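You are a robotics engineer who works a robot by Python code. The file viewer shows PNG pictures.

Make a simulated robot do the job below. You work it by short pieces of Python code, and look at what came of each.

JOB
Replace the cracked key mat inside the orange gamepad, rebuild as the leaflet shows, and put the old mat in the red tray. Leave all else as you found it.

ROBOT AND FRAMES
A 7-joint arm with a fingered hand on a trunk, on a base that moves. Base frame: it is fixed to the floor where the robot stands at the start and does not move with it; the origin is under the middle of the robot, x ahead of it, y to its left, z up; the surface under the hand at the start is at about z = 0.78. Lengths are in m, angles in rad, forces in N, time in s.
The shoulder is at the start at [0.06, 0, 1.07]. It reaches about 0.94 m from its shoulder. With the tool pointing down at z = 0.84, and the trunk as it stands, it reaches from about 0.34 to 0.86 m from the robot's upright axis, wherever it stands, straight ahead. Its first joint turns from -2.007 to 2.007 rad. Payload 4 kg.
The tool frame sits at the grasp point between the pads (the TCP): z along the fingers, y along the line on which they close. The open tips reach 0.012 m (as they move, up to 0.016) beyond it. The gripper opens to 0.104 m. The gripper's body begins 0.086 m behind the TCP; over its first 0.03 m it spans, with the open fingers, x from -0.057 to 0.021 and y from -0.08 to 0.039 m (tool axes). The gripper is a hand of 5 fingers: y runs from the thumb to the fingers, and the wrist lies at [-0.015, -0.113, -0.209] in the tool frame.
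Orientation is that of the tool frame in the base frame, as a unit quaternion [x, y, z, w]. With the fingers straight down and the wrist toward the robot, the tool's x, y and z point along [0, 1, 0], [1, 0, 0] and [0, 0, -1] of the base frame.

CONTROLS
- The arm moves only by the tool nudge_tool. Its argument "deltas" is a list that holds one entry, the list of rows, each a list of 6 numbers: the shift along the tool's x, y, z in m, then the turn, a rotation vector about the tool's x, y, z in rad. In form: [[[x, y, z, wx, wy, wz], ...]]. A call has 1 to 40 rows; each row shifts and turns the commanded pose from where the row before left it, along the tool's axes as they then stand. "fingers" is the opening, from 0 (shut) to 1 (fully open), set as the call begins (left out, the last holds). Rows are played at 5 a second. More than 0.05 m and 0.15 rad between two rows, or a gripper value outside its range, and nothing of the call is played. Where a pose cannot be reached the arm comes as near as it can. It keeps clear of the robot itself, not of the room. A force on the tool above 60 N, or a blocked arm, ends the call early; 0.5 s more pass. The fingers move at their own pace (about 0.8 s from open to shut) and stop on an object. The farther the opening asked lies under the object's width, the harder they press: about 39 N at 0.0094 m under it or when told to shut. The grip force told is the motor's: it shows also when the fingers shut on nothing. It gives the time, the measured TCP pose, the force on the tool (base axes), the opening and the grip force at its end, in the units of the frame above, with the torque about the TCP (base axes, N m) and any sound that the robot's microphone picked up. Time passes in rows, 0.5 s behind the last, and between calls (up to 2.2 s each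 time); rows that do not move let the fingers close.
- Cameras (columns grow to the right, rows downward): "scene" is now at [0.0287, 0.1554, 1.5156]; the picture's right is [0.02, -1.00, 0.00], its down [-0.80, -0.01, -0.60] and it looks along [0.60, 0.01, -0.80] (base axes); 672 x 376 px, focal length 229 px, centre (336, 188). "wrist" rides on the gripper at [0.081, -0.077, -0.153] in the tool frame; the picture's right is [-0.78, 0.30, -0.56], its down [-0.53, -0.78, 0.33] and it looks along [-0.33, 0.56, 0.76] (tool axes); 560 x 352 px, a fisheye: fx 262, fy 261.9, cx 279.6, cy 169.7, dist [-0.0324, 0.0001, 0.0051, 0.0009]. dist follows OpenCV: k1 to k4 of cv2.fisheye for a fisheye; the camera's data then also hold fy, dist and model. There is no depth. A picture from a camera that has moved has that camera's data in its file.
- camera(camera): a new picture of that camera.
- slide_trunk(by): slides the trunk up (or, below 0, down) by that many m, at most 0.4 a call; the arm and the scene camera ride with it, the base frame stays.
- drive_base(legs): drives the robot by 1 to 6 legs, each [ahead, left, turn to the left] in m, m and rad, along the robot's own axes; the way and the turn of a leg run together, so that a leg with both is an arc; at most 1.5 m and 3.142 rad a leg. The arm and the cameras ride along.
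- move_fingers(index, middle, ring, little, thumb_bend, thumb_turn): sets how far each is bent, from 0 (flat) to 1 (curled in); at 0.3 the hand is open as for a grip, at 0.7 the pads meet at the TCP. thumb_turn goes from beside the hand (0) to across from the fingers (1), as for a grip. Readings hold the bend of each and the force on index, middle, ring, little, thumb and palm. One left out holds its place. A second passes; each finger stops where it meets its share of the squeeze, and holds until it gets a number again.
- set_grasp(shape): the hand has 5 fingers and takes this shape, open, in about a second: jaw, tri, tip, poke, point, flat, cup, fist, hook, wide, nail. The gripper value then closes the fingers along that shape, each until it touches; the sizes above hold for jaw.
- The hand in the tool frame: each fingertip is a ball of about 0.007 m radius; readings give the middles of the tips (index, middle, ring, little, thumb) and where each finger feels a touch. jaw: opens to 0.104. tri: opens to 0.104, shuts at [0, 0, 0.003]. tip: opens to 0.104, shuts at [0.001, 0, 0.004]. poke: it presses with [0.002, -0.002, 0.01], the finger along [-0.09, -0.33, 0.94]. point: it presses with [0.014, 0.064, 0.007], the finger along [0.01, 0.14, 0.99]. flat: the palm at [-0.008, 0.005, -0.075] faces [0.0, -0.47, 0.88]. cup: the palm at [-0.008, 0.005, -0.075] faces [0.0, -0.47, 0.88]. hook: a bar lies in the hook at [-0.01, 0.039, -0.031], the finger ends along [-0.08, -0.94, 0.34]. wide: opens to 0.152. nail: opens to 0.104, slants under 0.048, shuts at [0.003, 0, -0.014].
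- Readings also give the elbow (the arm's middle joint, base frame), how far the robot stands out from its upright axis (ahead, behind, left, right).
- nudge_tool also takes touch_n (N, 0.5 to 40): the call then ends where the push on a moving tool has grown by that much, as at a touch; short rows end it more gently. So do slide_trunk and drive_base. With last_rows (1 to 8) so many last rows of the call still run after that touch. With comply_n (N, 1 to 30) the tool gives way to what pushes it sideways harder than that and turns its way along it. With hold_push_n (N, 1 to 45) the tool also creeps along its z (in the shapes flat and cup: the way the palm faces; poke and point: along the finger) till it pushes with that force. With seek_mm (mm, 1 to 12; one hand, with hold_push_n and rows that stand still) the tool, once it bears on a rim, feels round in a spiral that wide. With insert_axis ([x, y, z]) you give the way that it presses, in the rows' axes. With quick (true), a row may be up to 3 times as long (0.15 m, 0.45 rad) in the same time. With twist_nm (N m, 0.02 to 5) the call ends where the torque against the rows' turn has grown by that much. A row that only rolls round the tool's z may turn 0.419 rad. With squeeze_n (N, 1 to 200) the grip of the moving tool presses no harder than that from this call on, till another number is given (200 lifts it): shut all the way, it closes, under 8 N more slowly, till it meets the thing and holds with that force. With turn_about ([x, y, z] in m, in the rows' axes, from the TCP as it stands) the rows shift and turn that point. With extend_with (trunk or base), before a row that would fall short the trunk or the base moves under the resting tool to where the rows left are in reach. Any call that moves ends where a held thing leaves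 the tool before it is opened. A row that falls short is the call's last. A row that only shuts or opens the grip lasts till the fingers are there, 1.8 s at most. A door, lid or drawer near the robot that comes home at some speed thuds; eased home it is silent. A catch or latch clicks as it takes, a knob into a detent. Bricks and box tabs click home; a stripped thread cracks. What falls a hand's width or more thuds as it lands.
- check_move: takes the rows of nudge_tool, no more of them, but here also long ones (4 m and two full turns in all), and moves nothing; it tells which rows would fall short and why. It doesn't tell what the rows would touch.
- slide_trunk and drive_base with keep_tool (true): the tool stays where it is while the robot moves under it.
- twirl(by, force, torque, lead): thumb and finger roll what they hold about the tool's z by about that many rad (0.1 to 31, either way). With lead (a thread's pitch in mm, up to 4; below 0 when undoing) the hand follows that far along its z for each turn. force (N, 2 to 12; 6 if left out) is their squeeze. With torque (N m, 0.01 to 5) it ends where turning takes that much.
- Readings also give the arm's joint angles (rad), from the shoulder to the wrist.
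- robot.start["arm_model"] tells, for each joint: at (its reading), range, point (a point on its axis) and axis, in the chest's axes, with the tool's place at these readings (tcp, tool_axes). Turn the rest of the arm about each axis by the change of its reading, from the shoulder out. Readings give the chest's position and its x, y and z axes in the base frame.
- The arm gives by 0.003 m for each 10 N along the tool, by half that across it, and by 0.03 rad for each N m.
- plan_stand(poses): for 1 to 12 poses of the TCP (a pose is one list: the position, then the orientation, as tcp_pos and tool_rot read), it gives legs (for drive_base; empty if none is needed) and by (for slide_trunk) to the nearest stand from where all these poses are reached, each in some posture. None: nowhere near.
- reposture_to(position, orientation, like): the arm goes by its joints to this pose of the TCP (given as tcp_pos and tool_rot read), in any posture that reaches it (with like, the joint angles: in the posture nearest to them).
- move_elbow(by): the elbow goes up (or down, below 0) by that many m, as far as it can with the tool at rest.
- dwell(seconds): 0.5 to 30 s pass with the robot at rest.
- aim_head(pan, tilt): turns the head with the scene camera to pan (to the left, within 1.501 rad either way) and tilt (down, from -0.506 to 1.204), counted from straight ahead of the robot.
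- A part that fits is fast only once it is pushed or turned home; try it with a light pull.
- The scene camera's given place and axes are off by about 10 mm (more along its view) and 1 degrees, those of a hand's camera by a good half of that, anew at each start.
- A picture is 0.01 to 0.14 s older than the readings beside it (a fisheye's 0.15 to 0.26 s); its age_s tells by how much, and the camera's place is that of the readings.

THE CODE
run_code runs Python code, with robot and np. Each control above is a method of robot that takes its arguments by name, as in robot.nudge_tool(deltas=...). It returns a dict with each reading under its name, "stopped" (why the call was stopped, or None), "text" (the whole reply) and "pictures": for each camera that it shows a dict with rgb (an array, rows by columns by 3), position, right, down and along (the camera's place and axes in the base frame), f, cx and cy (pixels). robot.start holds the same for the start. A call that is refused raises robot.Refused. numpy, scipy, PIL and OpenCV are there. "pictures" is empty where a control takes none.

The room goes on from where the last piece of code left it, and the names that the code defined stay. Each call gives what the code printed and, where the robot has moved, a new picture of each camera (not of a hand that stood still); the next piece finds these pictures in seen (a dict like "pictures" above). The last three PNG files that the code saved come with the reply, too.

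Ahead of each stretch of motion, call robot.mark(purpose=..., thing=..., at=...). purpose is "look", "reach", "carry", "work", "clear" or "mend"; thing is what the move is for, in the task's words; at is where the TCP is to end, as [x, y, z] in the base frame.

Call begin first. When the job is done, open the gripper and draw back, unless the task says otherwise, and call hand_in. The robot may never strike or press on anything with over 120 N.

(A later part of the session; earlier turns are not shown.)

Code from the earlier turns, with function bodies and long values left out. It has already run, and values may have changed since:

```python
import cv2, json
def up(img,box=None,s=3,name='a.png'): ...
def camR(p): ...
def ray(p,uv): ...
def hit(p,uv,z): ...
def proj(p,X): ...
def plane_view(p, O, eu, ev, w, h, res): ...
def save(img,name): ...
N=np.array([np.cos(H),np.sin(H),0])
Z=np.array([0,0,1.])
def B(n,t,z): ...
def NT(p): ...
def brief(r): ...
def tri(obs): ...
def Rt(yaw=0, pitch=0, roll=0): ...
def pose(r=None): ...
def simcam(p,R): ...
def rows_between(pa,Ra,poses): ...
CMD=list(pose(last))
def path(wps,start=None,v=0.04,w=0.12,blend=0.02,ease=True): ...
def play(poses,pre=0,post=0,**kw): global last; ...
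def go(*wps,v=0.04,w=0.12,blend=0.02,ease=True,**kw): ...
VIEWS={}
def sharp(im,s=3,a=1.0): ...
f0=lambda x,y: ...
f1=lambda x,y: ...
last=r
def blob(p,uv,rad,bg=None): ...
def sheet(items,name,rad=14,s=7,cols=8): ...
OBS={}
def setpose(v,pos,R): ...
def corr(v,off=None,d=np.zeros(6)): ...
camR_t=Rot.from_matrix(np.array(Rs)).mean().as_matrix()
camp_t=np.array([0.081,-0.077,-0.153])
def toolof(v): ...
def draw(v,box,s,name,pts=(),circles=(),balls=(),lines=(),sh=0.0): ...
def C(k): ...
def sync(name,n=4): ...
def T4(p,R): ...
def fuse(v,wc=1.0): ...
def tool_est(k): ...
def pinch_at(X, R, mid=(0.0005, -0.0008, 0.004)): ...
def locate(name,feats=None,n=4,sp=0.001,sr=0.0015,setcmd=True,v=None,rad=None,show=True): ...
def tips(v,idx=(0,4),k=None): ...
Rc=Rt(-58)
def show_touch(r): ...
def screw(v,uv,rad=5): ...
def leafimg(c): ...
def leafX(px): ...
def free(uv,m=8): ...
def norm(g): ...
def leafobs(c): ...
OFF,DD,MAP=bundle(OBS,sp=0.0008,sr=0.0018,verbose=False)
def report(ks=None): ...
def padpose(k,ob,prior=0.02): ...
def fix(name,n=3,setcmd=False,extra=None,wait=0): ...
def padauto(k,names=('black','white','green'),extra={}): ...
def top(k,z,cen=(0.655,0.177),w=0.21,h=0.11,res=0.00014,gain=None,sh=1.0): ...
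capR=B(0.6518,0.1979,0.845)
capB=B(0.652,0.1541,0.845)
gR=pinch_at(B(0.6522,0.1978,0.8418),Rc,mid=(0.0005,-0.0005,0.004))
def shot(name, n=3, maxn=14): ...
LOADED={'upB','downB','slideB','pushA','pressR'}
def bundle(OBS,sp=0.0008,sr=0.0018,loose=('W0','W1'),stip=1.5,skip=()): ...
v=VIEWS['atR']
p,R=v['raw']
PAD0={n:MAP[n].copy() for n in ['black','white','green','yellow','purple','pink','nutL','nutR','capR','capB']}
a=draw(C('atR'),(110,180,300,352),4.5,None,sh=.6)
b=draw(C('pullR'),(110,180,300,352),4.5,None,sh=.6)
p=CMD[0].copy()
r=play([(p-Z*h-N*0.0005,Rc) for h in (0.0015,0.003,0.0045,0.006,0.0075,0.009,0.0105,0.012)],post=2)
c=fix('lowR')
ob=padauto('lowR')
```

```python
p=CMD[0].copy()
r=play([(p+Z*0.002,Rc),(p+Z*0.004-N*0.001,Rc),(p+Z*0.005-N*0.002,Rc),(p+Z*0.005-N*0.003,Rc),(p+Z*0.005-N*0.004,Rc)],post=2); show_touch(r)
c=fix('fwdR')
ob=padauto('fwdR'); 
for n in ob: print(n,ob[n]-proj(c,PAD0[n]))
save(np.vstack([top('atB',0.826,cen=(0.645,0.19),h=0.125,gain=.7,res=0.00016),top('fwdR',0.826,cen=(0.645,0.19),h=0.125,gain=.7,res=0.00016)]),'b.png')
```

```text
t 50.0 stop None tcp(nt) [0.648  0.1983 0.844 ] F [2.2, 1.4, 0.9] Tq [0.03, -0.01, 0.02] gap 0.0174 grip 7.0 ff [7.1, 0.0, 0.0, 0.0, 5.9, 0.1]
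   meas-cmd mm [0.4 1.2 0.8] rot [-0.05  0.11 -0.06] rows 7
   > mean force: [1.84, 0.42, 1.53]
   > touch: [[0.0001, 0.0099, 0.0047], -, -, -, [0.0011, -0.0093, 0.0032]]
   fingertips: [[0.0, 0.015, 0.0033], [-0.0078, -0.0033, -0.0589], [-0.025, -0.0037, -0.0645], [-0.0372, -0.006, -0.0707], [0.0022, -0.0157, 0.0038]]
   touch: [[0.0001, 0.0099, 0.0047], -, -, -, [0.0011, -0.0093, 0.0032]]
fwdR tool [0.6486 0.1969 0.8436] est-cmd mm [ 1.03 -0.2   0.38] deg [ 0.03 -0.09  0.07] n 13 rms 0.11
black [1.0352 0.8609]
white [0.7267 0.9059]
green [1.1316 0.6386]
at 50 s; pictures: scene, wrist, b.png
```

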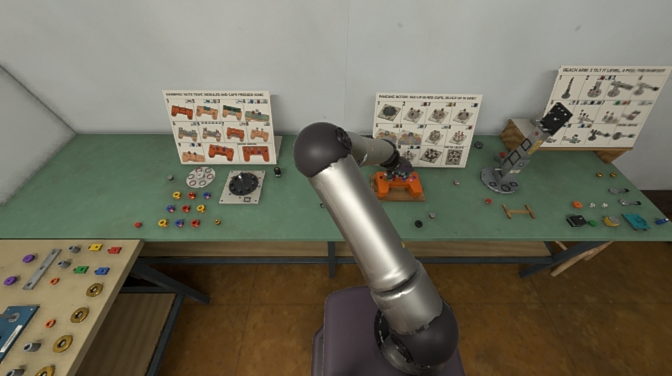

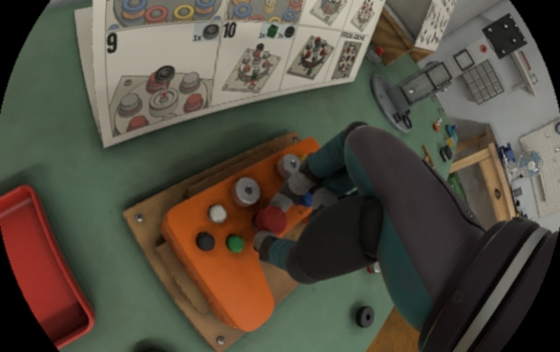

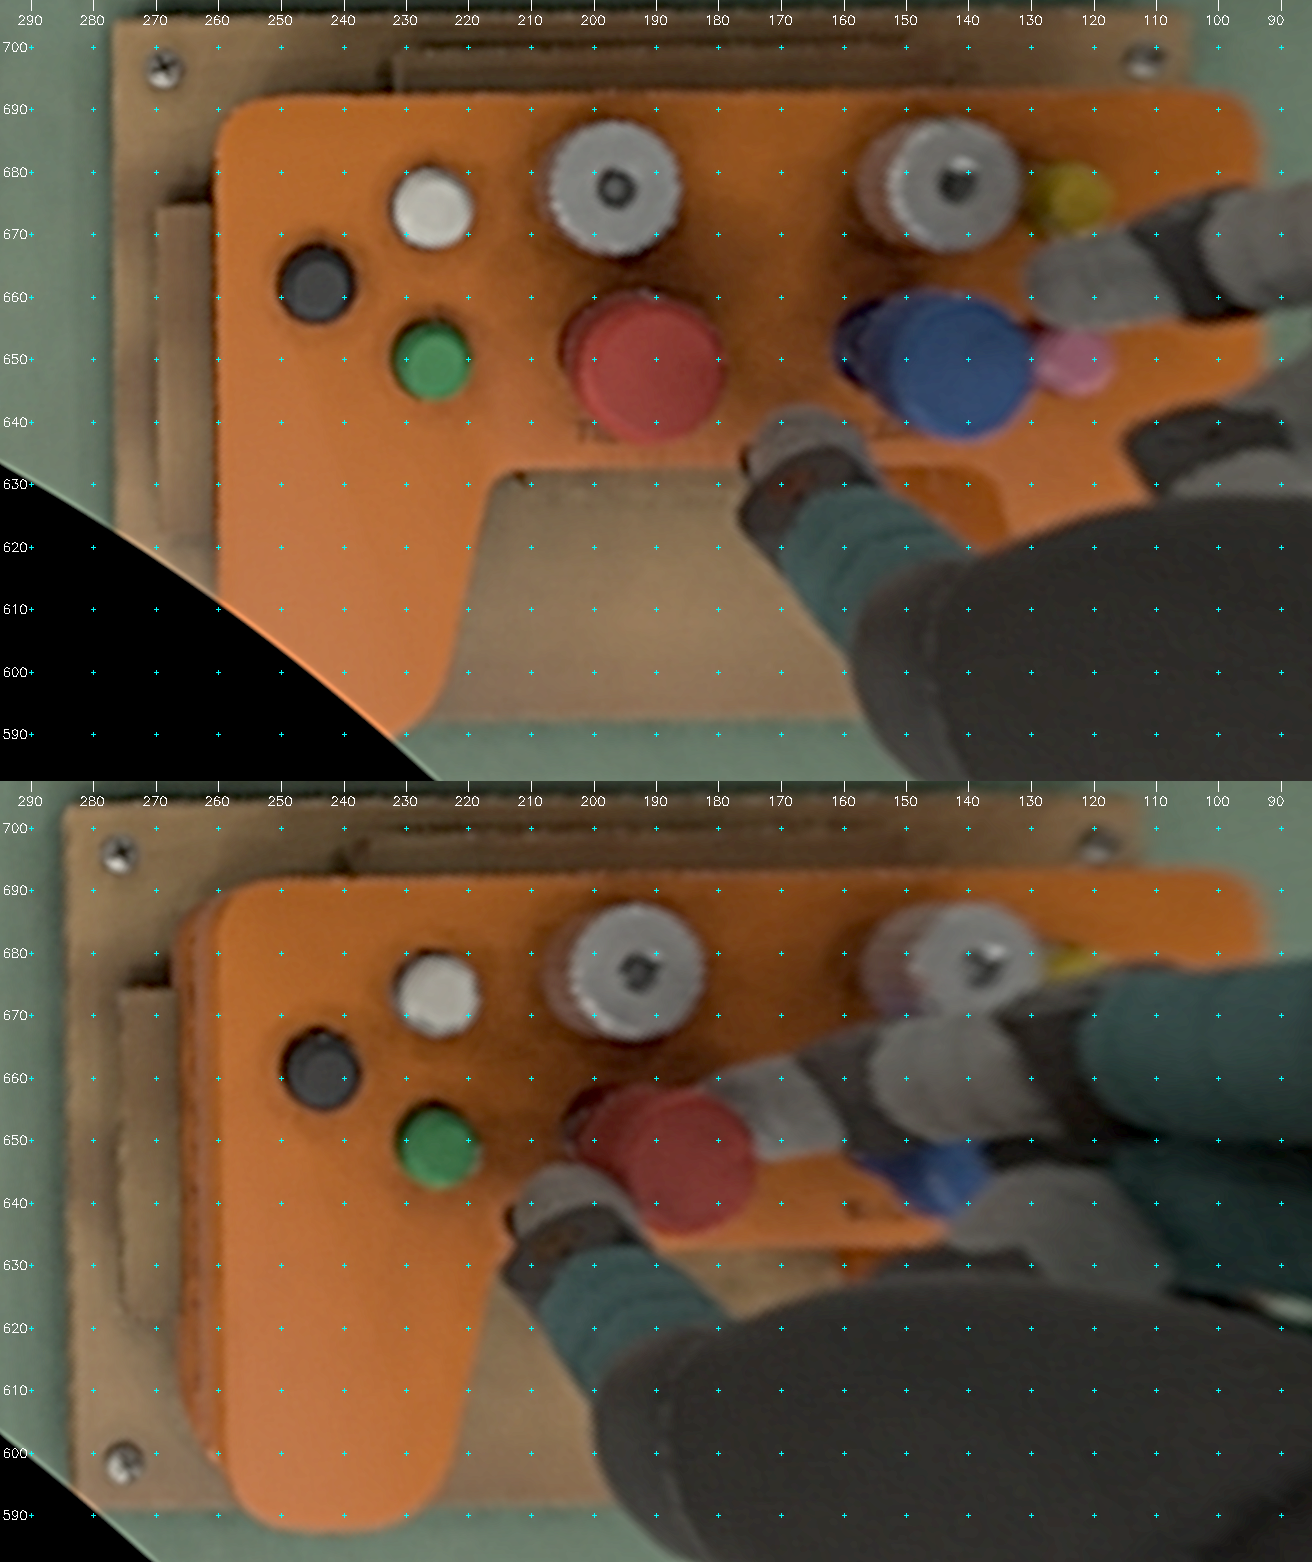

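```python
ims=[]
for k,X in [('W0',PAD0['capB']),('way1',PAD0['capR']),('atB',PAD0['capB']),('pushA',PAD0['capB']+B(.001,-.0007,0))]:
    u=proj(C(k),X-Z*0.008); h=28*0.2/np.linalg.norm(X-C(k)['position'])
    a=draw(C(k),(u[0]-h,u[1]-h,u[0]+h,u[1]+h),450/2/h,None,sh=1.0)
    b=draw(C(k),(u[0]-h,u[1]-h,u[0]+h,u[1]+h),450/2/h,None,circles=[(X,.0105),(X-Z*0.008,.0105),(X-Z*0.016,.008)],sh=1.0)
    ims.append(np.vstack([cv2.resize(a,(450,450)),cv2.resize(b,(450,450))]))
save((255*(np.hstack(ims)/255.)**.55).astype(np.uint8),'a.png')
```

```text
at 50 s; pictures: a.png
```

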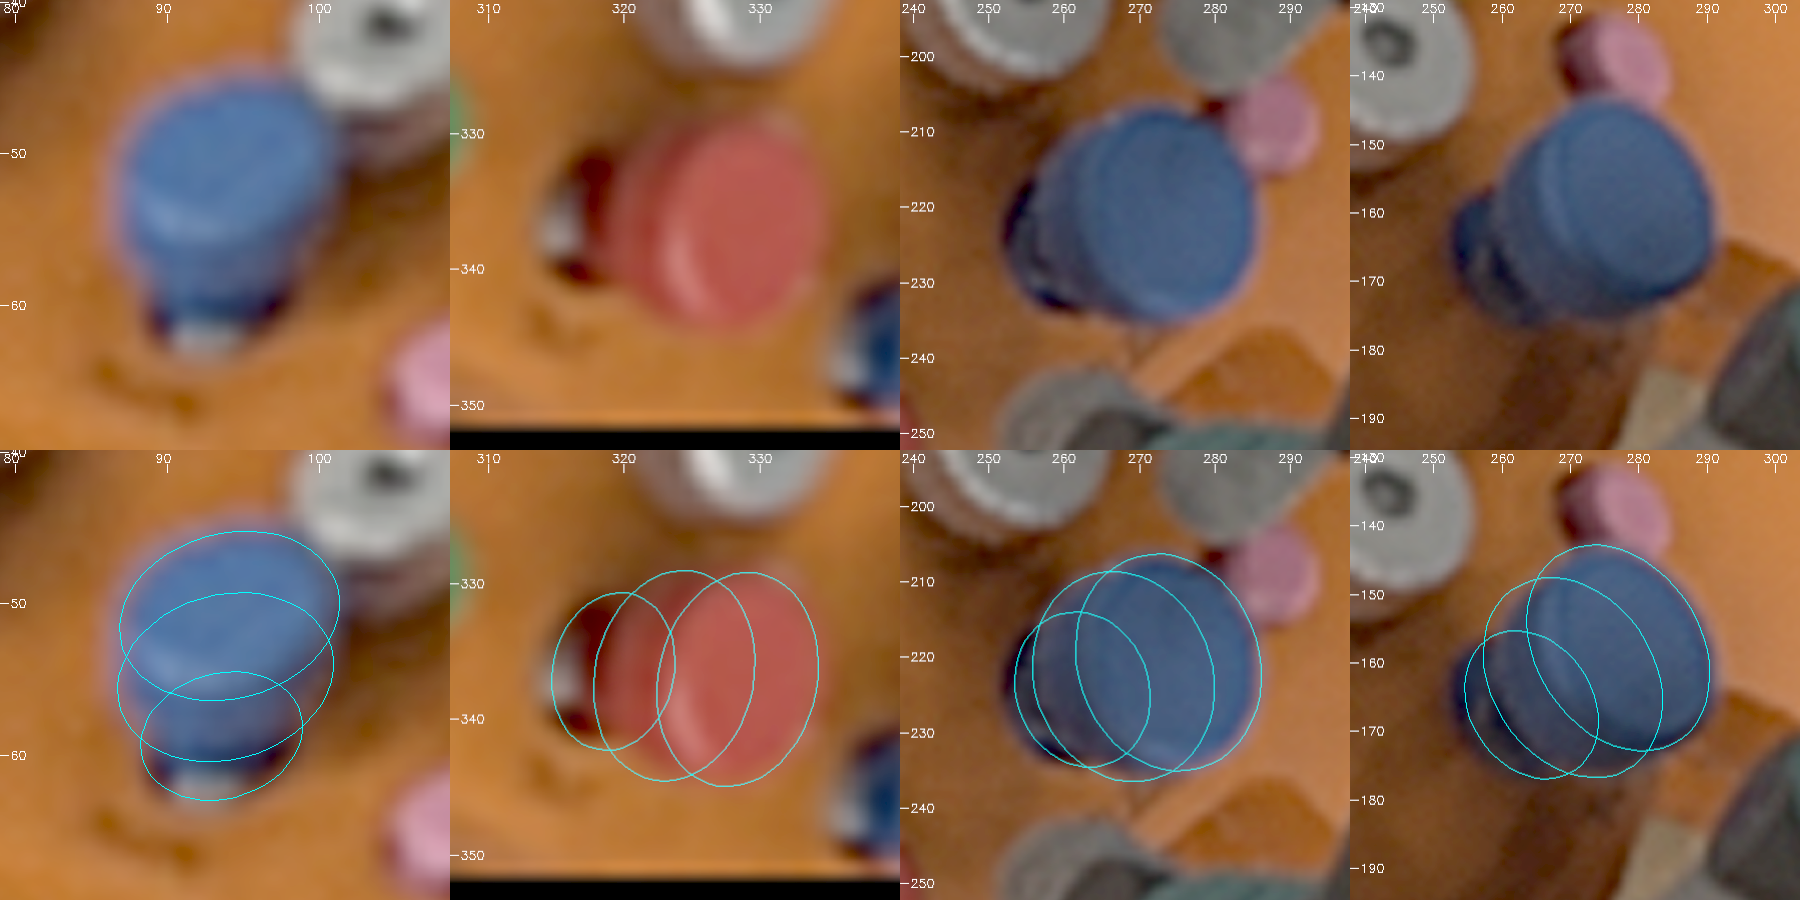

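```python
capB=B(0.6519,0.1538,0.8445);capR=B(0.6514,0.1976,0.8445)
Rp=Rt(63)
gB=pinch_at(capB-Z*0.0045,Rp,mid=(0.0007,-0.0006,0.0038))
robot.mark(purpose='reach',thing='blue stick cap',at=list(gB[0]))
p=CMD[0].copy()
r=play([(p+N*0.002,Rc)]*2+path([(p+N*0.002+Z*0.026,Rc),(gB[0]+Z*0.03,Rp),(gB[0]+Z*0.018,Rp)],start=(p+N*0.002,Rc),v=0.035,w=0.135,blend=0.012),post=1,fingers=0.31)
c=fix('preB2')
print(r['joint angles'],r["joints allow a turn about the tool's z of"])
draw(c,(150,140,350,300),7,'a.png',circles=[(capR,.0105),(capB,.0105),(PAD0['nutL'],.01),(PAD0['nutR'],.01)],pts=[PAD0[n] for n in ['black','white','green','yellow','pink','purple']],balls=tips(c,k='preB2'),sh=.6);
```

```text
t 55.3 stop None tcp(nt) [0.6534 0.1537 0.8602] F [-0.1, -0.2, 0.9] Tq [0.0, -0.01, 0.01] gap 0.0323 grip 0.0 ff [0.0, 0.0, 0.0, 0.0, 0.1, 0.0]
   meas-cmd mm [ 0.6 -0.4 -1.6] rot [ 0.11 -0.01  0.01] rows 22
preB2 tool [0.6523 0.1549 0.8613] est-cmd mm [-0.52  0.89 -0.48] deg [-0.02  0.09  0.02] n 1 rms 0.13
[1.021, 1.222, 1.112, 1.361, -0.456, 0.92, -1.257] [4.538, -2.094]
at 55 s; pictures: scene, wrist, a.png
```

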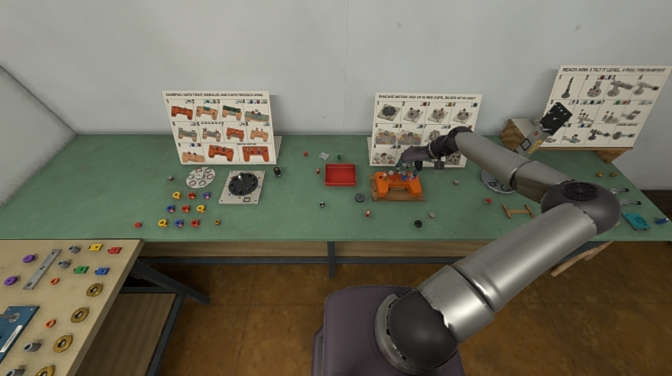

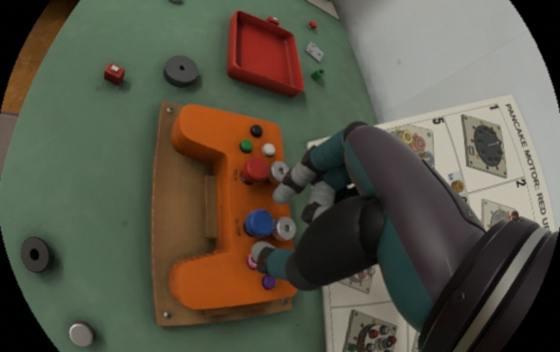

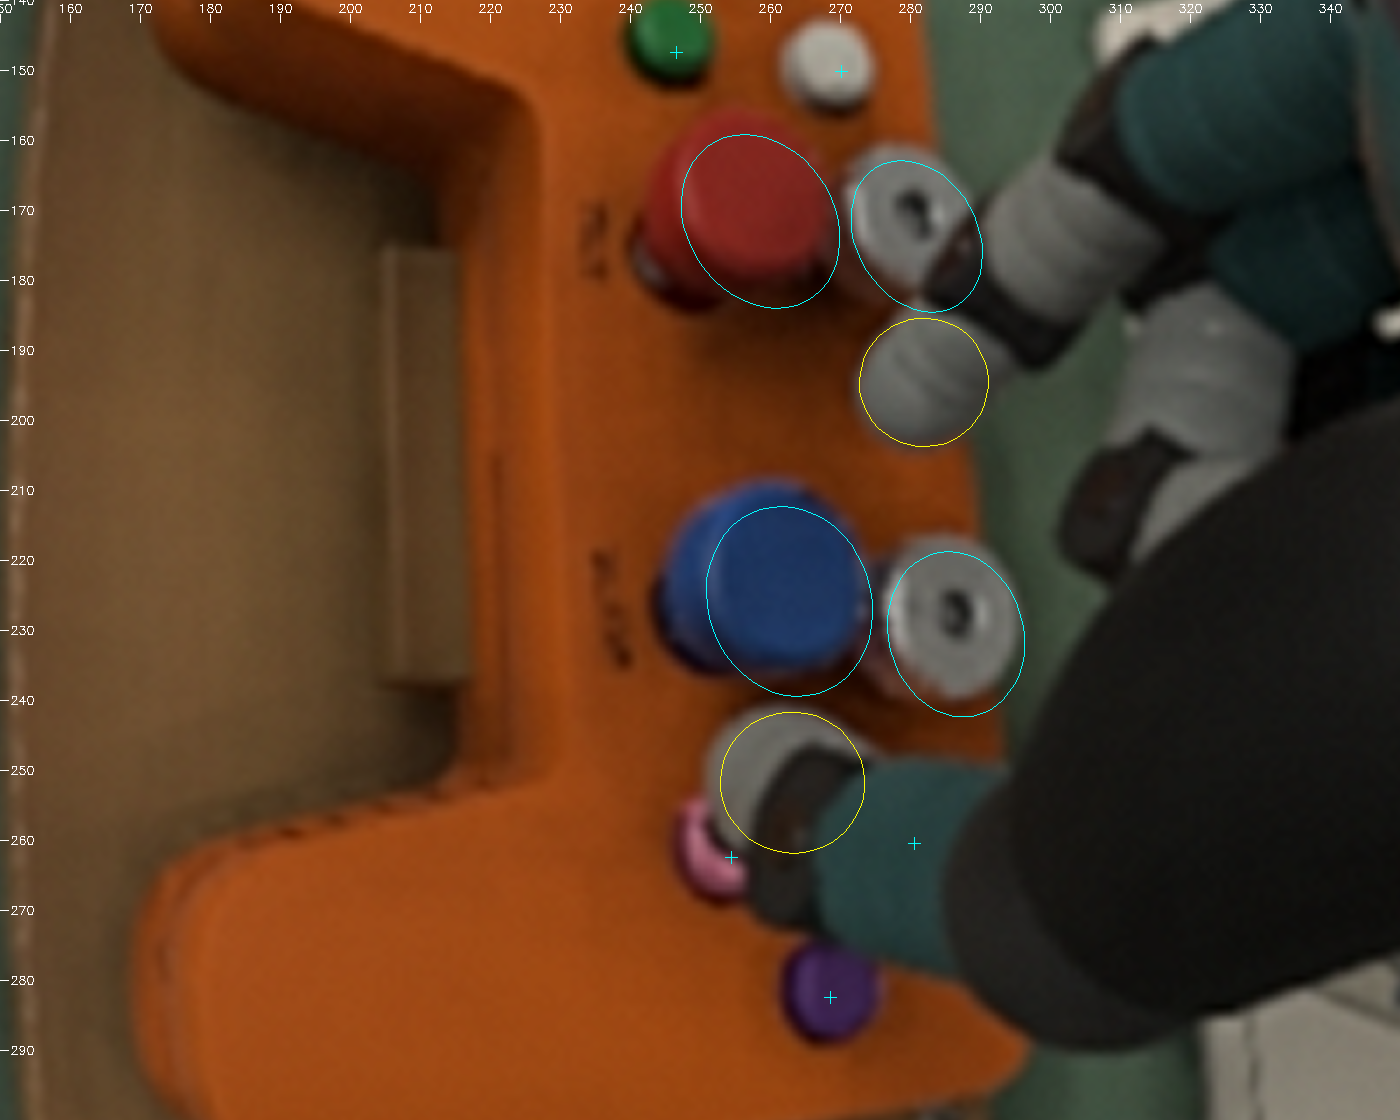

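```python
k='preB2';v=VIEWS[k];c=C(k)
print(NT(last['elbow']))
o={}
for n in ['sFL','sBR']: o[n]=screw(v,proj(c,MAP[n])+[-1,-1.5],5)
o['sFR']=screw(v,(166.5,315),6)
o['disc']=blob(v,(181,67.5),4);o['lab2']=blob(v,(115,68.5),4);o['redtop']=blob(v,(313,24.5),6);o['lab1']=blob(v,(273.5,18.5),3)
o['ring']=blob(v,(33,255),6);o['mag1']=blob(v,(78,334),15)
OBS[k]=o
it=[(v,u,n) for n,u in o.items()]
for kk,d in {'W0':{'ring':(56.7,196.5),'mag1':(107,184.5)},'W1':{'ring':(298,331)},'atB':{'ring':(347.5,343)},'seatA':{'ring':(334.5,341)},'fwdR':{'ring':(368,317)}}.items():
    for n,u in d.items():
        u=blob(VIEWS[kk],u,4 if n=='ring' else 10); it.append((VIEWS[kk],u,kk+n))
        if n=='ring': OBS[kk][n]=u
o.pop('mag1'); o.pop('lab1')
sheet(it,'a.png')
LOADED|={'pullR','lowR','fwdR'}
for kk in LOADED: fuse(VIEWS[kk],0.0)
bundle(OBS,skip=('atR',)); report()
for n in MAP:
    if n[0]!='L': print(n,NT(MAP[n]))
PAD0={n:MAP[n].copy() for n in PAD0}
c=C(k)
draw(c,(200,120,330,300),6,'b.png',circles=[(PAD0['capR'],.0105),(PAD0['capB'],.0105),(PAD0['nutL'],.01),(PAD0['nutR'],.01)],pts=[PAD0[n] for n in ['black','white','green','yellow','pink','purple']],balls=tips(c,k='preB2'),sh=.6);
```

```text
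[ 0.2892 -0.009   1.1891]
off [ 1.4651 -0.9542  3.9584] [ 0.2015  0.4049 -0.4078] sd [0.5637 0.5351 0.8902] [0.1166 0.1087 0.1104] plane [-0.0253  0.0134 -0.0579] chi 135.96970968892018 841 tips [ 0.1 -0.1 -1.  -1.  -0.2  0.5  0.4  0.9 -0.7 -0.9 -0.2  1.6]
W0 14 rms 0.33 max 0.94
W1 13 rms 0.26 max 0.61
way1 12 rms 0.17 max 0.35 [0.6787 0.3704 0.9311] [-1.3  0.4  1.1] [ 0.06 -0.19  0.28]
hov1 22 rms 0.22 max 0.44 [0.6459 0.1588 0.9111] [-2.1  0.8  1.1] [ 0.14  0.03 -0.01]
leaf 2 rms 0.06 max 0.09 [0.7186 0.7492 0.99  ] [-1.4 -0.8 -0. ] [-0.14  0.11  0.  ]
preB 37 rms 0.20 max 0.90 [0.6529 0.1536 0.8695] [-0.2 -1.   1.7] [-0.11 -0.13 -0.09]
atB 33 rms 0.13 max 0.36 [0.6516 0.1539 0.8463] [ 0. -0. -0.] [-0.05  0.03  0.1 ]
gripB2 20 rms 0.08 max 0.19 [0.6518 0.1541 0.8452] [ 0.2  0.1 -0.1] [-0.09  0.05  0.15]
upB 27 rms 0.10 max 0.30 [0.6524 0.1541 0.8642] [ 0.9  0.1 -3.1] [-0.16  0.12  0.16]
downB 25 rms 0.12 max 0.48 [0.653  0.1545 0.8495] [1.5 0.5 4.2] [-0.09 -0.26  0.19]
slideB 24 rms 0.06 max 0.14 [0.6575 0.1538 0.8499] [-1.1 -0.1  1.6] [-0.08 -0.12  0.13]
frontA 14 rms 0.13 max 0.33 [0.6121 0.1862 0.873 ] [0.1 0.2 1. ] [0.02 0.02 0.06]
pushA 6 rms 0.12 max 0.18 [0.626  0.1806 0.8201] [-7.   0.6  1.1] [-0.14  0.16 -0.11]
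seatA 27 rms 0.07 max 0.12 [0.6515 0.1537 0.8674] [-0.1 -0.8 -0.6] [-0.01  0.02 -0.02]
pressR 20 rms 0.09 max 0.20 [0.6545 0.1943 0.8592] [-0.5 -0.3  0.8] [ 0.27 -0.13  0.  ]
atR 16 rms 0.16 max 0.31 [0.6507 0.1969 0.8481] [-1.3 -0.2  2.3] [ 0.06 -0.   -0.02]
pullR 14 rms 0.10 max 0.22 [0.6519 0.1966 0.8487] [-0.1 -0.5 -3.1] [ 0.02  0.04 -0.05]
lowR 11 rms 0.11 max 0.25 [0.6514 0.1969 0.842 ] [-0.1 -0.3  3.8] [ 0.04 -0.36  0.06]
fwdR 14 rms 0.09 max 0.16 [0.6486 0.1969 0.8435] [ 1.  -0.2  0.3] [ 0.06 -0.19  0.1 ]
preB2 7 rms 0.19 max 0.35 [0.653  0.1544 0.8621] [0.2 0.4 0.3] [0.01 0.03 0.04]
black [0.6626 0.2443 0.8271]
white [0.6741 0.2269 0.8305]
green [0.6506 0.2263 0.8279]
yellow [0.6746 0.1267 0.8316]
purple [0.663  0.1091 0.8287]
pink [0.6502 0.1266 0.8309]
nutL [0.6778 0.2014 0.839 ]
nutR [0.6783 0.1513 0.8391]
capR [0.6519 0.1978 0.8443]
capB [0.6521 0.154  0.8448]
sFL [0.5833 0.2704 0.7944]
sBR [0.7016 0.0834 0.7943]
disc [0.589  0.3297 0.7933]
bear [0.5549 0.4768 0.785 ]
redtop [0.8298 0.5645 0.7916]
lab1 [0.7267 0.5026 0.7963]
lab2 [0.5152 0.3038 0.7997]
sBL [0.6997 0.271  0.7935]
captop [0.7052 0.6718 0.8226]
sFR [0.5852 0.0824 0.7931]
ring [0.4725 0.1224 0.795 ]
at 55 s; pictures: a.png, b.png
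```

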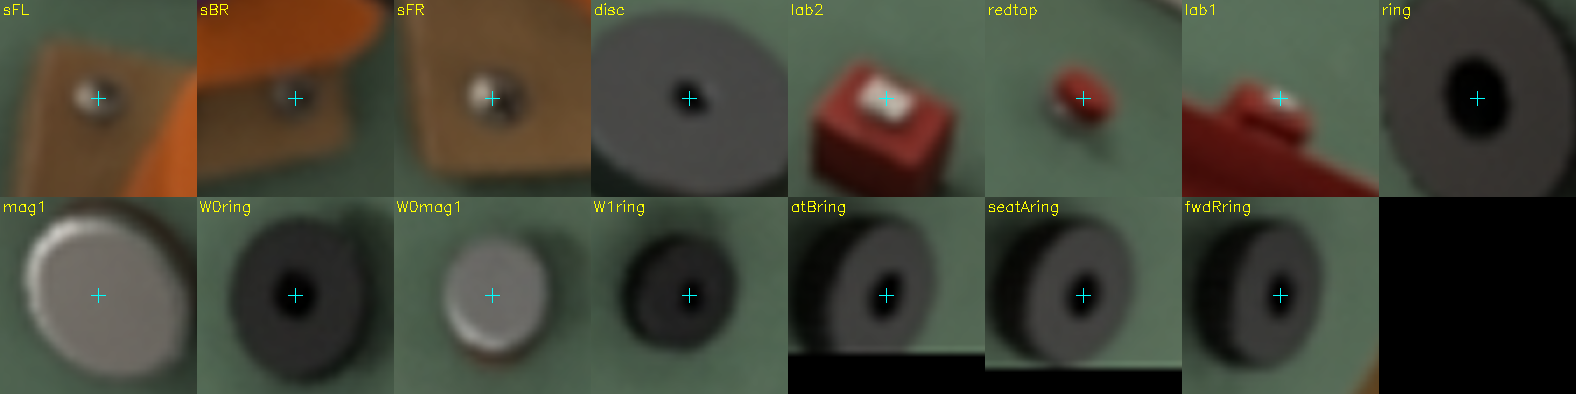

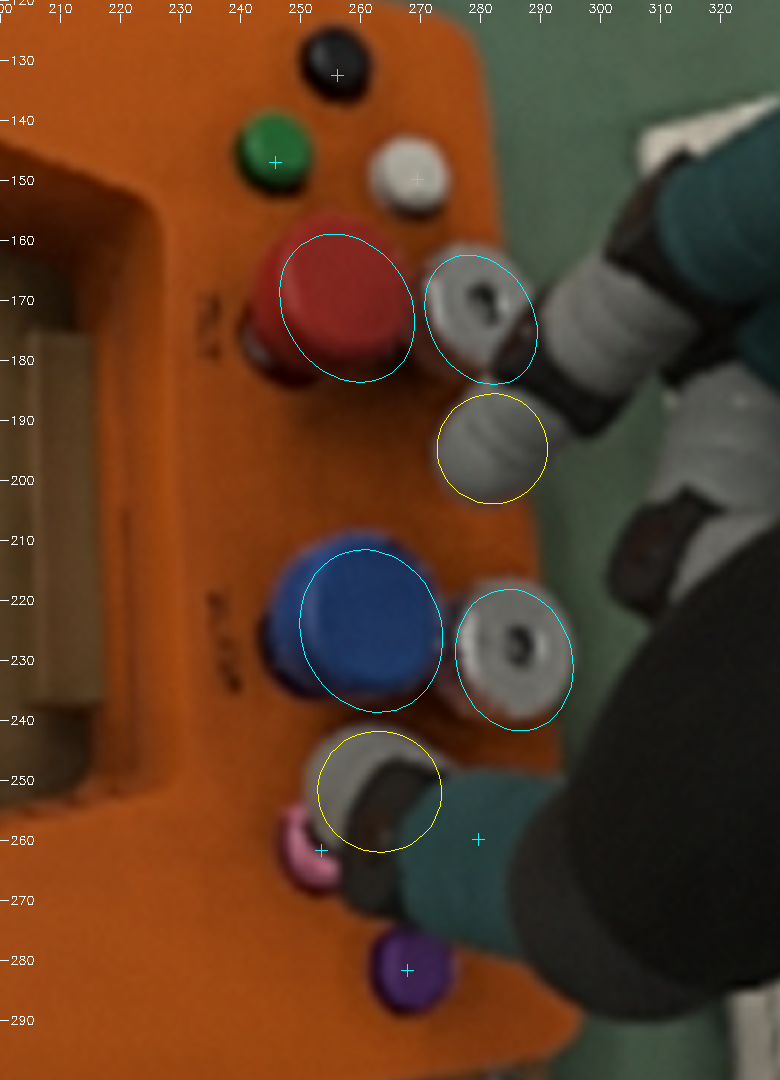

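```python
cur={'capB':(261.7,222.3),'capR':(257.5,168.5),'nutR':(286.3,227.6),'nutL':(280.4,170.3),'green':blob(VIEWS['preB2'],(246,145),9),'white':blob(VIEWS['preB2'],(268,149),9),'black':blob(VIEWS['preB2'],(256,130),9),'purple':blob(VIEWS['preB2'],(268,281),10)}
for n,u in cur.items():
    obs=[(C('preB2'),u)]+[(C(k),OBS[k][n]) for k in ['atB','preB','hov1','way1'] if n in OBS[k]]
    X,e_=tri(obs); print(n,NT(X),e_)
    print('    shift if only the pad moved',(NT(hit(C('preB2'),u,PAD0[n][2])-PAD0[n])*1000).round(1))
```

```text
capB [0.6519 0.1552 0.8464] [array([1.1, 0.9]), array([0.3, 0.5]), array([-0.3,  0.4]), array([-0.5,  0. ])]
    shift if only the pad moved [-0.2  2.1  0. ]
capR [0.6517 0.1986 0.8454] [array([0.9, 1.2]), array([-0.1,  0.9]), array([-0.3,  0.6]), array([-0.6, -0.1]), array([0.3, 0.1])]
    shift if only the pad moved [-0.4  2.2  0. ]
nutR [0.678  0.1525 0.8405] [array([0.2, 0.6]), array([-0. ,  0.6]), array([-0.1, -0.1]), array([-0.7, -0. ]), array([ 0.4, -0.1])]
    shift if only the pad moved [0.6 1.9 0. ]
nutL [0.6773 0.2024 0.8408] [array([0.5, 1. ]), array([0.2, 0.9]), array([-0.4,  0.5]), array([-0.6,  0. ]), array([ 0.5, -0.3])]
    shift if only the pad moved [0.4 2.7 0. ]
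green [0.6505 0.2267 0.8286] [array([0.4, 0.6]), array([0.1, 0.5]), array([-0.2,  0.3]), array([-0.2, -0.3]), array([0. , 0.1])]
    shift if only the pad moved [-0.1  1.2  0. ]
white [0.6737 0.2273 0.8311] [array([0.9, 0.9]), array([-0.2,  0.6]), array([-0.4,  0.7]), array([-0.3,  0. ]), array([0.1, 0.1])]
    shift if only the pad moved [-0.8  1.5  0. ]
black [0.6624 0.2446 0.828 ] [array([0.4, 0.6]), array([0.1, 0.6]), array([-0.2,  0.4]), array([-0.2, -0.4]), array([0. , 0.1])]
    shift if only the pad moved [-0.1  1.5  0. ]
purple [0.6626 0.1108 0.8306] [array([-0.8,  0.2]), array([-0.4, -0.2]), array([ 0.5, -0.2])]
    shift if only the pad moved [1.5 1.7 0. ]
at 55 s; pictures: none, as the robot has not moved
```

```python
capB=B(0.6519,0.1555,0.8465);capR=B(0.6516,0.1993,0.8465);nutR=B(0.6782,0.1527,0.840);nutL=B(0.6775,0.2028,0.840)
CMD[0]=CMD[0]+B(0.0002,0.0002,0)
MID=(0.0007,-0.0006,0.0038)
gB=pinch_at(capB-Z*0.005,Rp,mid=MID)
r=play([(gB[0]+Z*h,Rp) for h in (0.012,0.006,0.002,0)])
r=play([],post=1,fingers=0.0,squeeze_n=7); show_touch(r)
r=robot.move_fingers(ring=0.7); last=r; brief(r); show_touch(r); print(r['bend'])
print('nut in tool',CMD[1].T@(nutR-CMD[0]))
```

```text
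t 56.5 stop None tcp(nt) [0.6529 0.1551 0.8462] F [-0.9, -0.7, -0.4] Tq [0.02, 0.02, -0.02] gap 0.0323 grip 0.1 ff [0.0, 0.0, 0.0, 0.1, 0.0, 0.1]
   meas-cmd mm [ 0.1 -0.6  0.9] rot [0.   0.   0.01] rows 4
t 58.1 stop None tcp(nt) [0.653  0.1549 0.846 ] F [-1.2, -0.7, 0.2] Tq [-0.02, -0.03, -0.01] gap 0.0165 grip 7.1 ff [6.5, 0.1, 0.0, 0.0, 6.9, 0.1]
   meas-cmd mm [ 0.2 -0.8  0.7] rot [ 0.1  -0.13  0.01] rows 1
   > mean force: [0.19, -0.35, 0.13]
   > touch: [[0.0011, 0.0097, 0.0045], -, -, -, [0.0013, -0.0111, 0.0036]]
   fingertips: [[0.0004, 0.0136, 0.0043], [-0.009, -0.004, -0.0542], [-0.0251, -0.0063, -0.0623], [-0.0358, -0.0083, -0.0667], [0.0, -0.0163, 0.0032]]
   touch: [[0.0011, 0.0097, 0.0045], -, -, -, [0.0013, -0.0111, 0.0036]]
t 59.1 stop None tcp(nt) [0.6529 0.1549 0.8461] F [-0.2, -1.7, 0.3] Tq [-0.01, -0.01, -0.04] gap 0.0162 grip 6.7 ff [6.5, 0.0, 0.0, 0.0, 7.0, 0.0]
   fingertips: [[0.0004, 0.0136, 0.0043], [-0.0093, -0.0047, -0.0566], [-0.0248, -0.0078, -0.0581], [-0.0358, -0.0083, -0.0687], [0.0, -0.0163, 0.0032]]
   touch: [[0.0013, 0.0094, 0.0036], -, -, -, [0.0004, -0.0109, 0.0027]]
[0.64, 0.99, 0.97, 1.0, 0.63, 1.0]
nut in tool [-0.024   0.0088  0.0053]
at 59 s; pictures: scene, wrist
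```

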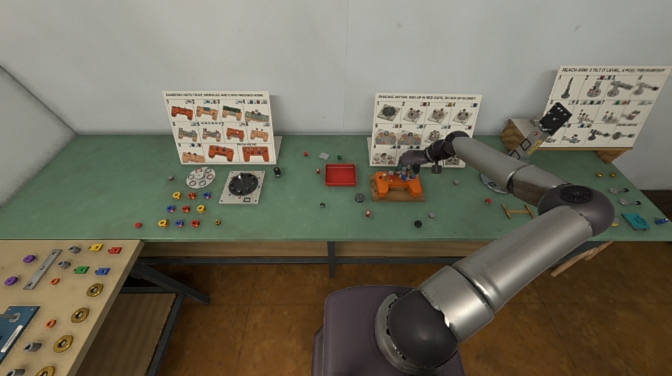

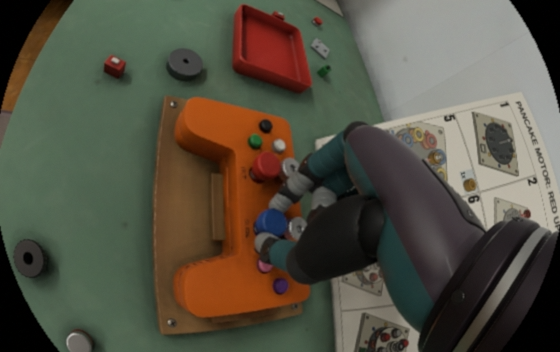

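```python
print(r['text'])
r=robot.dwell(seconds=0.5); last=r; brief(r); show_touch(r); print(r['bend'])
up(seen['wrist']['rgb'],(230,130,400,300),7,'a.png')
```

```text
time: 59.1
tcp_pos: [0.5927, 0.3146, 0.8461]
tool_rot: [0.108, 0.994, -0.001, 0.001]
wrist_force: [-0.2, -1.7, 0.3]
mean force: [-0.03, -0.49, -0.06]
wrist_torque: [-0.01, -0.01, -0.04]
finger_gap: 0.0162
grip_force: 6.7
shape: fingers
bend: [0.64, 0.99, 0.97, 1.0, 0.63, 1.0]
finger forces: [6.5, 0.0, 0.0, 0.0, 7.0, 0.0]
fingertips: [[0.0004, 0.0136, 0.0043], [-0.0093, -0.0047, -0.0566], [-0.0248, -0.0078, -0.0581], [-0.0358, -0.0083, -0.0687], [0.0, -0.0163, 0.0032]]
touch: [[0.0013, 0.0094, 0.0036], -, -, -, [0.0004, -0.0109, 0.0027]]
joint angles: [1.023, 1.26, 1.115, 1.368, -0.496, 0.897, -1.248]
elbow: [0.2846, 0.0593, 1.1762]
trunk travel left (down, up): [-0.65, 0.34]
robot x, y, heading: [-0.0103, 0.2806, 0.245]
stands out: [0.66, 0.276, 0.276, 0.362]
chest position: [-0.0095, 0.2791, 1.0703]
chest axes: [[0.9698, 0.2441, -0.0016], [-0.2441, 0.9698, 0.0007], [0.0018, -0.0003, 1.0]]
head pan, tilt: [0.017, 0.92]
t 59.6 stop None tcp(nt) [0.6529 0.1549 0.8461] F [0.6, -0.8, -0.6] Tq [-0.01, -0.06, 0.0] gap 0.0162 grip 6.7 ff [6.5, 0.0, 0.0, 0.0, 7.0, 0.0]
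   fingertips: [[0.0004, 0.0136, 0.0043], [-0.0093, -0.0047, -0.0566], [-0.0248, -0.0078, -0.0581], [-0.0358, -0.0083, -0.0687], [0.0, -0.0163, 0.0032]]
   touch: [[0.0011, 0.0098, 0.0036], -, -, -, [-0.0001, -0.011, 0.0027]]
[0.64, 0.99, 0.97, 1.0, 0.63, 1.0]
at 60 s; pictures: scene, wrist, a.png
```

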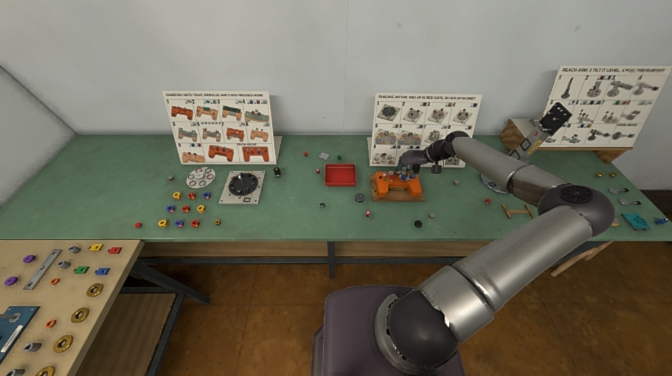

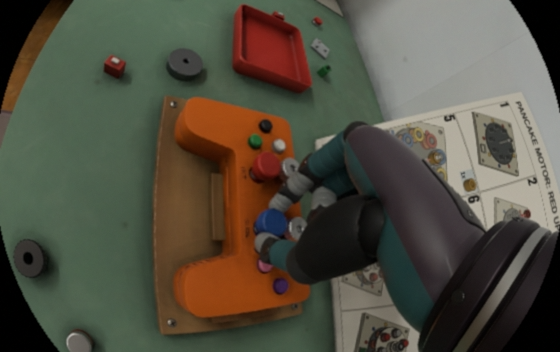

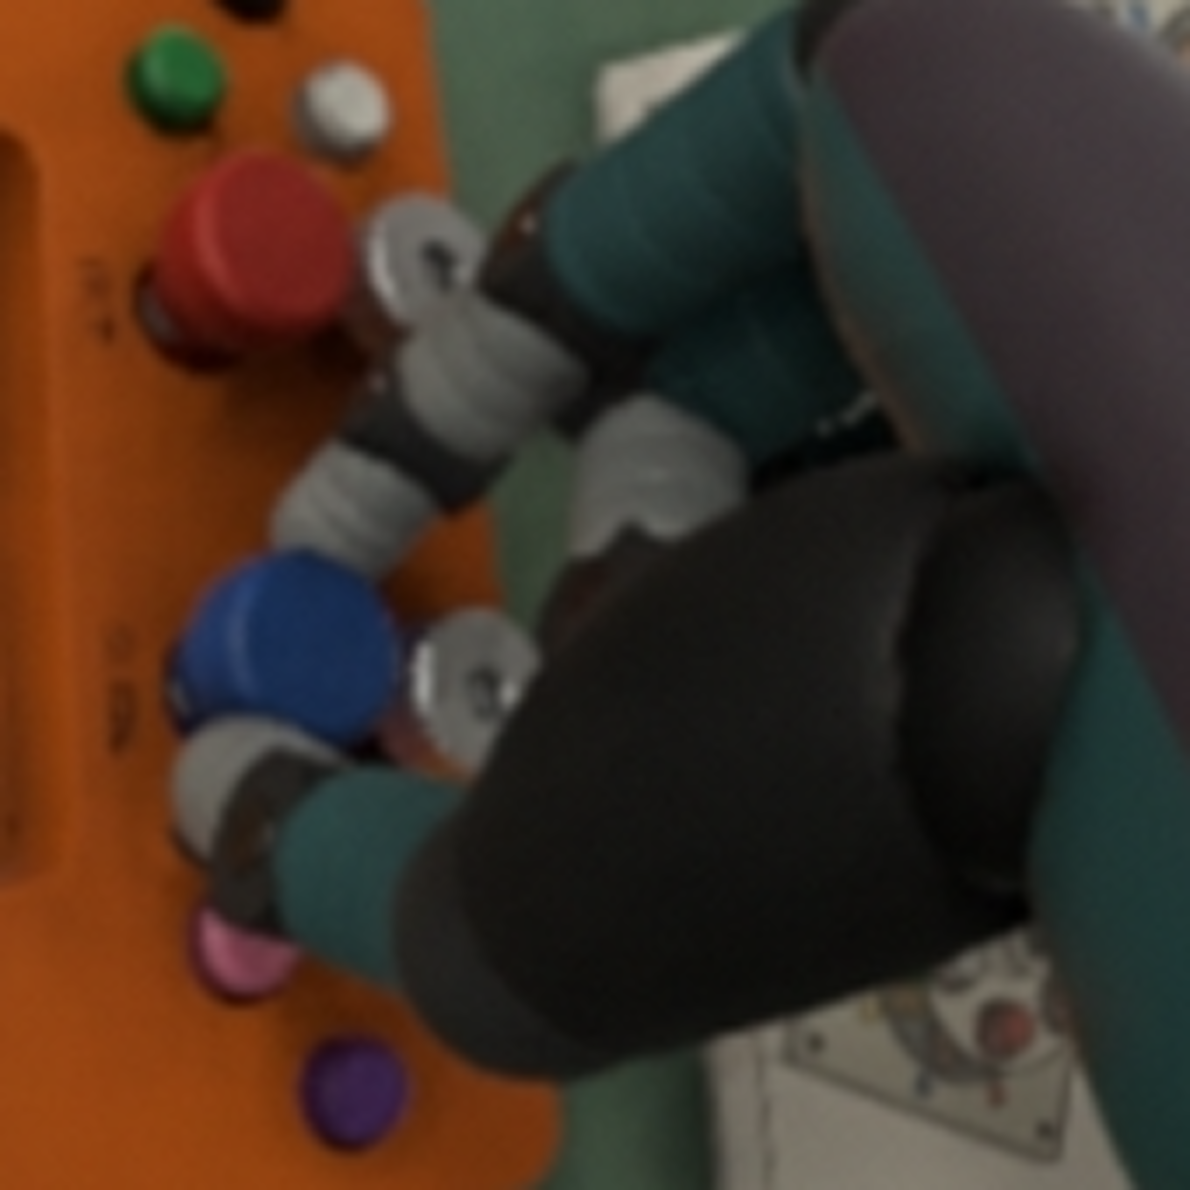

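```python
r=robot.move_fingers(middle=0.88,ring=0.7,little=0.8); last=r; brief(r); show_touch(r); print(r['bend'])
```

```text
t 60.6 stop None tcp(nt) [0.6529 0.1549 0.8461] F [0.0, -1.8, 0.2] Tq [0.02, -0.02, 0.0] gap 0.0162 grip 6.9 ff [6.4, 0.1, 0.0, 0.0, 7.0, 0.1]
   fingertips: [[0.0004, 0.0136, 0.0043], [-0.0094, -0.0048, -0.0528], [-0.0249, -0.0086, -0.0509], [-0.0359, -0.0081, -0.0646], [0.0, -0.0163, 0.0032]]
   touch: [[0.0013, 0.0104, 0.0043], -, -, -, [0.0002, -0.0109, 0.0028]]
[0.64, 0.97, 0.92, 0.98, 0.63, 1.0]
at 61 s; pictures: scene, wrist
```

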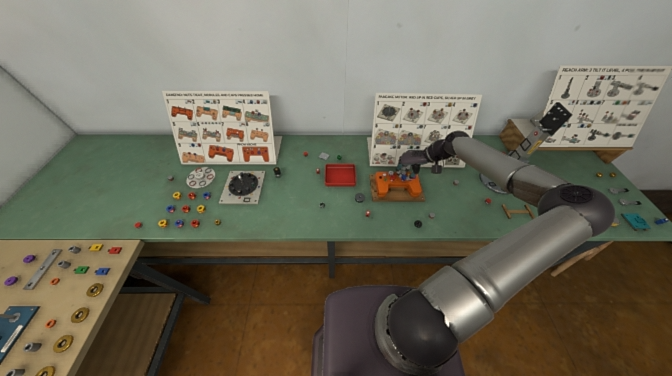

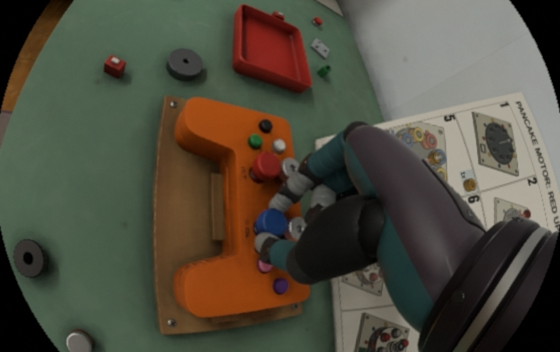

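```python
r=robot.move_fingers(ring=0.4); last=r; brief(r); show_touch(r); print(r['bend'])
```

```text
t 61.8 stop None tcp(nt) [0.6529 0.1549 0.8461] F [0.6, 0.0, -0.3] Tq [0.01, 0.04, -0.02] gap 0.0162 grip 6.3 ff [6.3, 0.1, 0.1, 0.0, 7.0, 0.0]
   fingertips: [[0.0004, 0.0136, 0.0043], [-0.0087, -0.0076, -0.0489], [-0.0272, -0.006, -0.0414], [-0.0357, -0.0084, -0.0571], [0.0, -0.0163, 0.0032]]
   touch: [[0.0008, 0.0101, 0.0035], -, -, -, [0.0002, -0.011, 0.0029]]
[0.64, 0.95, 0.87, 0.93, 0.63, 1.0]
at 62 s; pictures: scene, wrist
```

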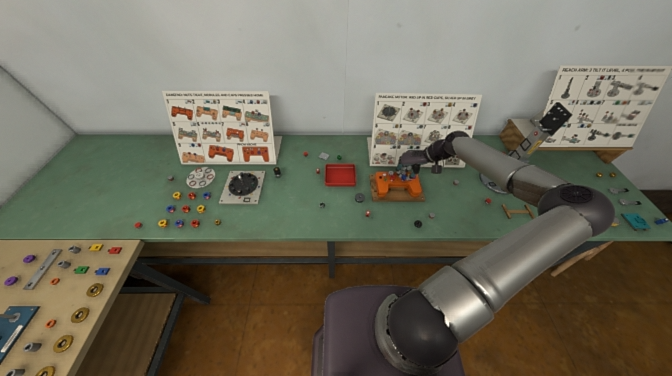

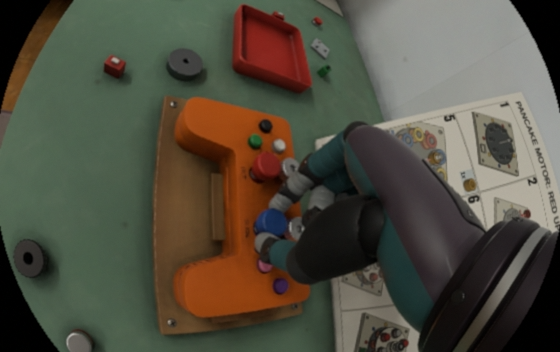

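```python
r=robot.move_fingers(ring=0.69,middle=0.9,little=0.9); last=r; print(r['bend'])
r=robot.dwell(seconds=2.5); last=r; brief(r); show_touch(r); print(r['bend'])
```

```text
[0.64, 0.93, 0.85, 0.93, 0.63, 1.0]
t 65.2 stop None tcp(nt) [0.6529 0.1549 0.8461] F [-0.3, 0.1, -0.3] Tq [0.0, 0.03, 0.01] gap 0.0162 grip 6.5 ff [6.6, 0.0, 0.0, 0.1, 7.0, 0.0]
   fingertips: [[0.0004, 0.0136, 0.0043], [-0.0088, -0.0113, -0.0462], [-0.0257, -0.0042, -0.0356], [-0.0333, -0.011, -0.0568], [0.0, -0.0163, 0.0032]]
   touch: [[0.0017, 0.011, 0.0037], -, -, -, [-0.0002, -0.011, 0.0033]]
[0.64, 0.93, 0.84, 0.93, 0.63, 1.0]
at 65 s; pictures: scene, wrist
```

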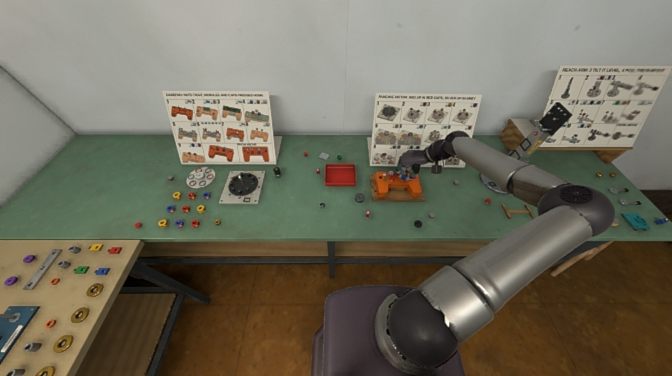

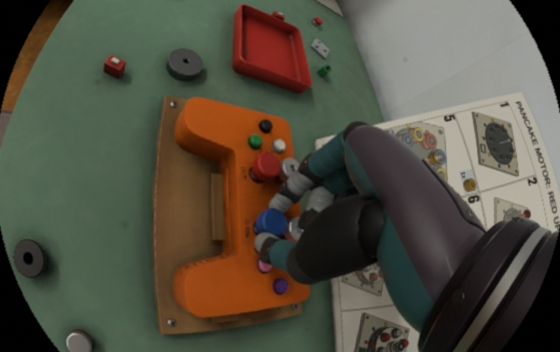

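```python
for i in range(6):
    r=robot.move_fingers(ring=0.66); last=r
    print(r['bend'],r['fingertips'][2],r['finger forces'],r['wrist_force'])
    if r['finger forces'][2]>0.8 or r['bend'][2]<0.705: break
brief(r); show_touch(r)
```

```text
[0.64, 0.92, 0.82, 0.93, 0.63, 1.0] [-0.0262, -0.0035, -0.0303] [6.4, 0.0, 0.1, 0.1, 6.9, 0.1] [-0.2, -0.5, -0.4]
[0.64, 0.9, 0.8, 0.92, 0.63, 1.0] [-0.0257, -0.0011, -0.0267] [6.5, 0.1, 0.0, 0.1, 6.9, 0.0] [-0.3, -0.9, 0.3]
[0.64, 0.9, 0.79, 0.91, 0.63, 1.0] [-0.0263, -0.0015, -0.0231] [6.5, 0.0, 0.0, 0.0, 7.0, 0.1] [-0.6, -0.2, 0.3]
[0.64, 0.9, 0.78, 0.9, 0.63, 1.0] [-0.0254, -0.0005, -0.0199] [6.6, 0.0, 0.0, 0.1, 6.9, 0.0] [0.1, -0.1, 0.6]
[0.64, 0.9, 0.76, 0.9, 0.63, 1.0] [-0.026, 0.0003, -0.017] [6.5, 0.0, 0.0, 0.0, 7.0, 0.1] [0.3, -1.4, 0.2]
[0.64, 0.9, 0.75, 0.9, 0.63, 1.0] [-0.0262, 0.0008, -0.0136] [6.4, 0.1, 0.0, 0.1, 6.9, 0.1] [0.4, 0.2, 1.3]
t 70.6 stop None tcp(nt) [0.6529 0.155  0.8461] F [0.4, 0.2, 1.3] Tq [-0.01, -0.01, -0.01] gap 0.0162 grip 7.1 ff [6.4, 0.1, 0.0, 0.1, 6.9, 0.1]
   fingertips: [[0.0004, 0.0136, 0.0043], [-0.0096, -0.0144, -0.0401], [-0.0262, 0.0008, -0.0136], [-0.033, -0.0145, -0.0496], [0.0, -0.0163, 0.0032]]
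   touch: [[0.0009, 0.0101, 0.0038], -, -, -, [0.0, -0.0105, 0.0025]]
at 71 s; pictures: scene, wrist
```

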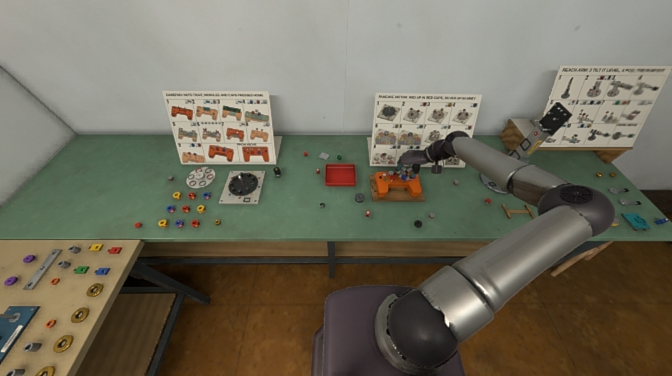

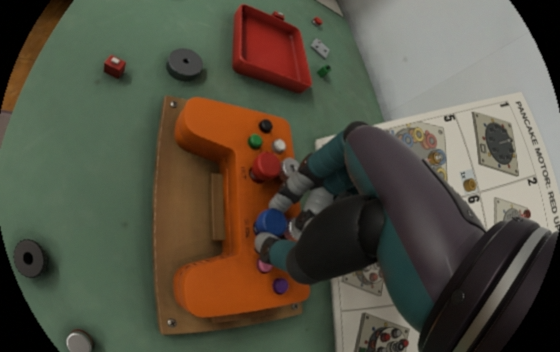

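```python
for i in range(3):
    r=robot.move_fingers(ring=0.3); last=r
    print(r['bend'],r['fingertips'][2],r['finger forces'],r['wrist_force'])
    if r['finger forces'][2]>0.8 or r['bend'][2]<0.705: break
brief(r); show_touch(r)
```

```text
[0.64, 0.9, 0.71, 0.9, 0.63, 1.0] [-0.0259, 0.0113, -0.0084] [6.5, 0.0, 0.0, 0.1, 6.9, 0.0] [0.2, -0.1, 0.1]
[0.64, 0.9, 0.6, 0.9, 0.63, 1.0] [-0.0264, 0.0245, -0.0051] [6.5, 0.1, 0.0, 0.1, 7.0, 0.0] [-0.6, -0.1, -0.8]
t 72.8 stop None tcp(nt) [0.6529 0.155  0.8461] F [-0.6, -0.1, -0.8] Tq [-0.01, -0.04, 0.02] gap 0.0162 grip 7.2 ff [6.5, 0.1, 0.0, 0.1, 7.0, 0.0]
   fingertips: [[0.0004, 0.0136, 0.0043], [-0.0096, -0.0144, -0.0401], [-0.0264, 0.0245, -0.0051], [-0.033, -0.0145, -0.0496], [0.0, -0.0163, 0.0032]]
   touch: [[0.0011, 0.0105, 0.0045], -, -, -, [0.0003, -0.0107, 0.0031]]
at 73 s; pictures: scene, wrist
```

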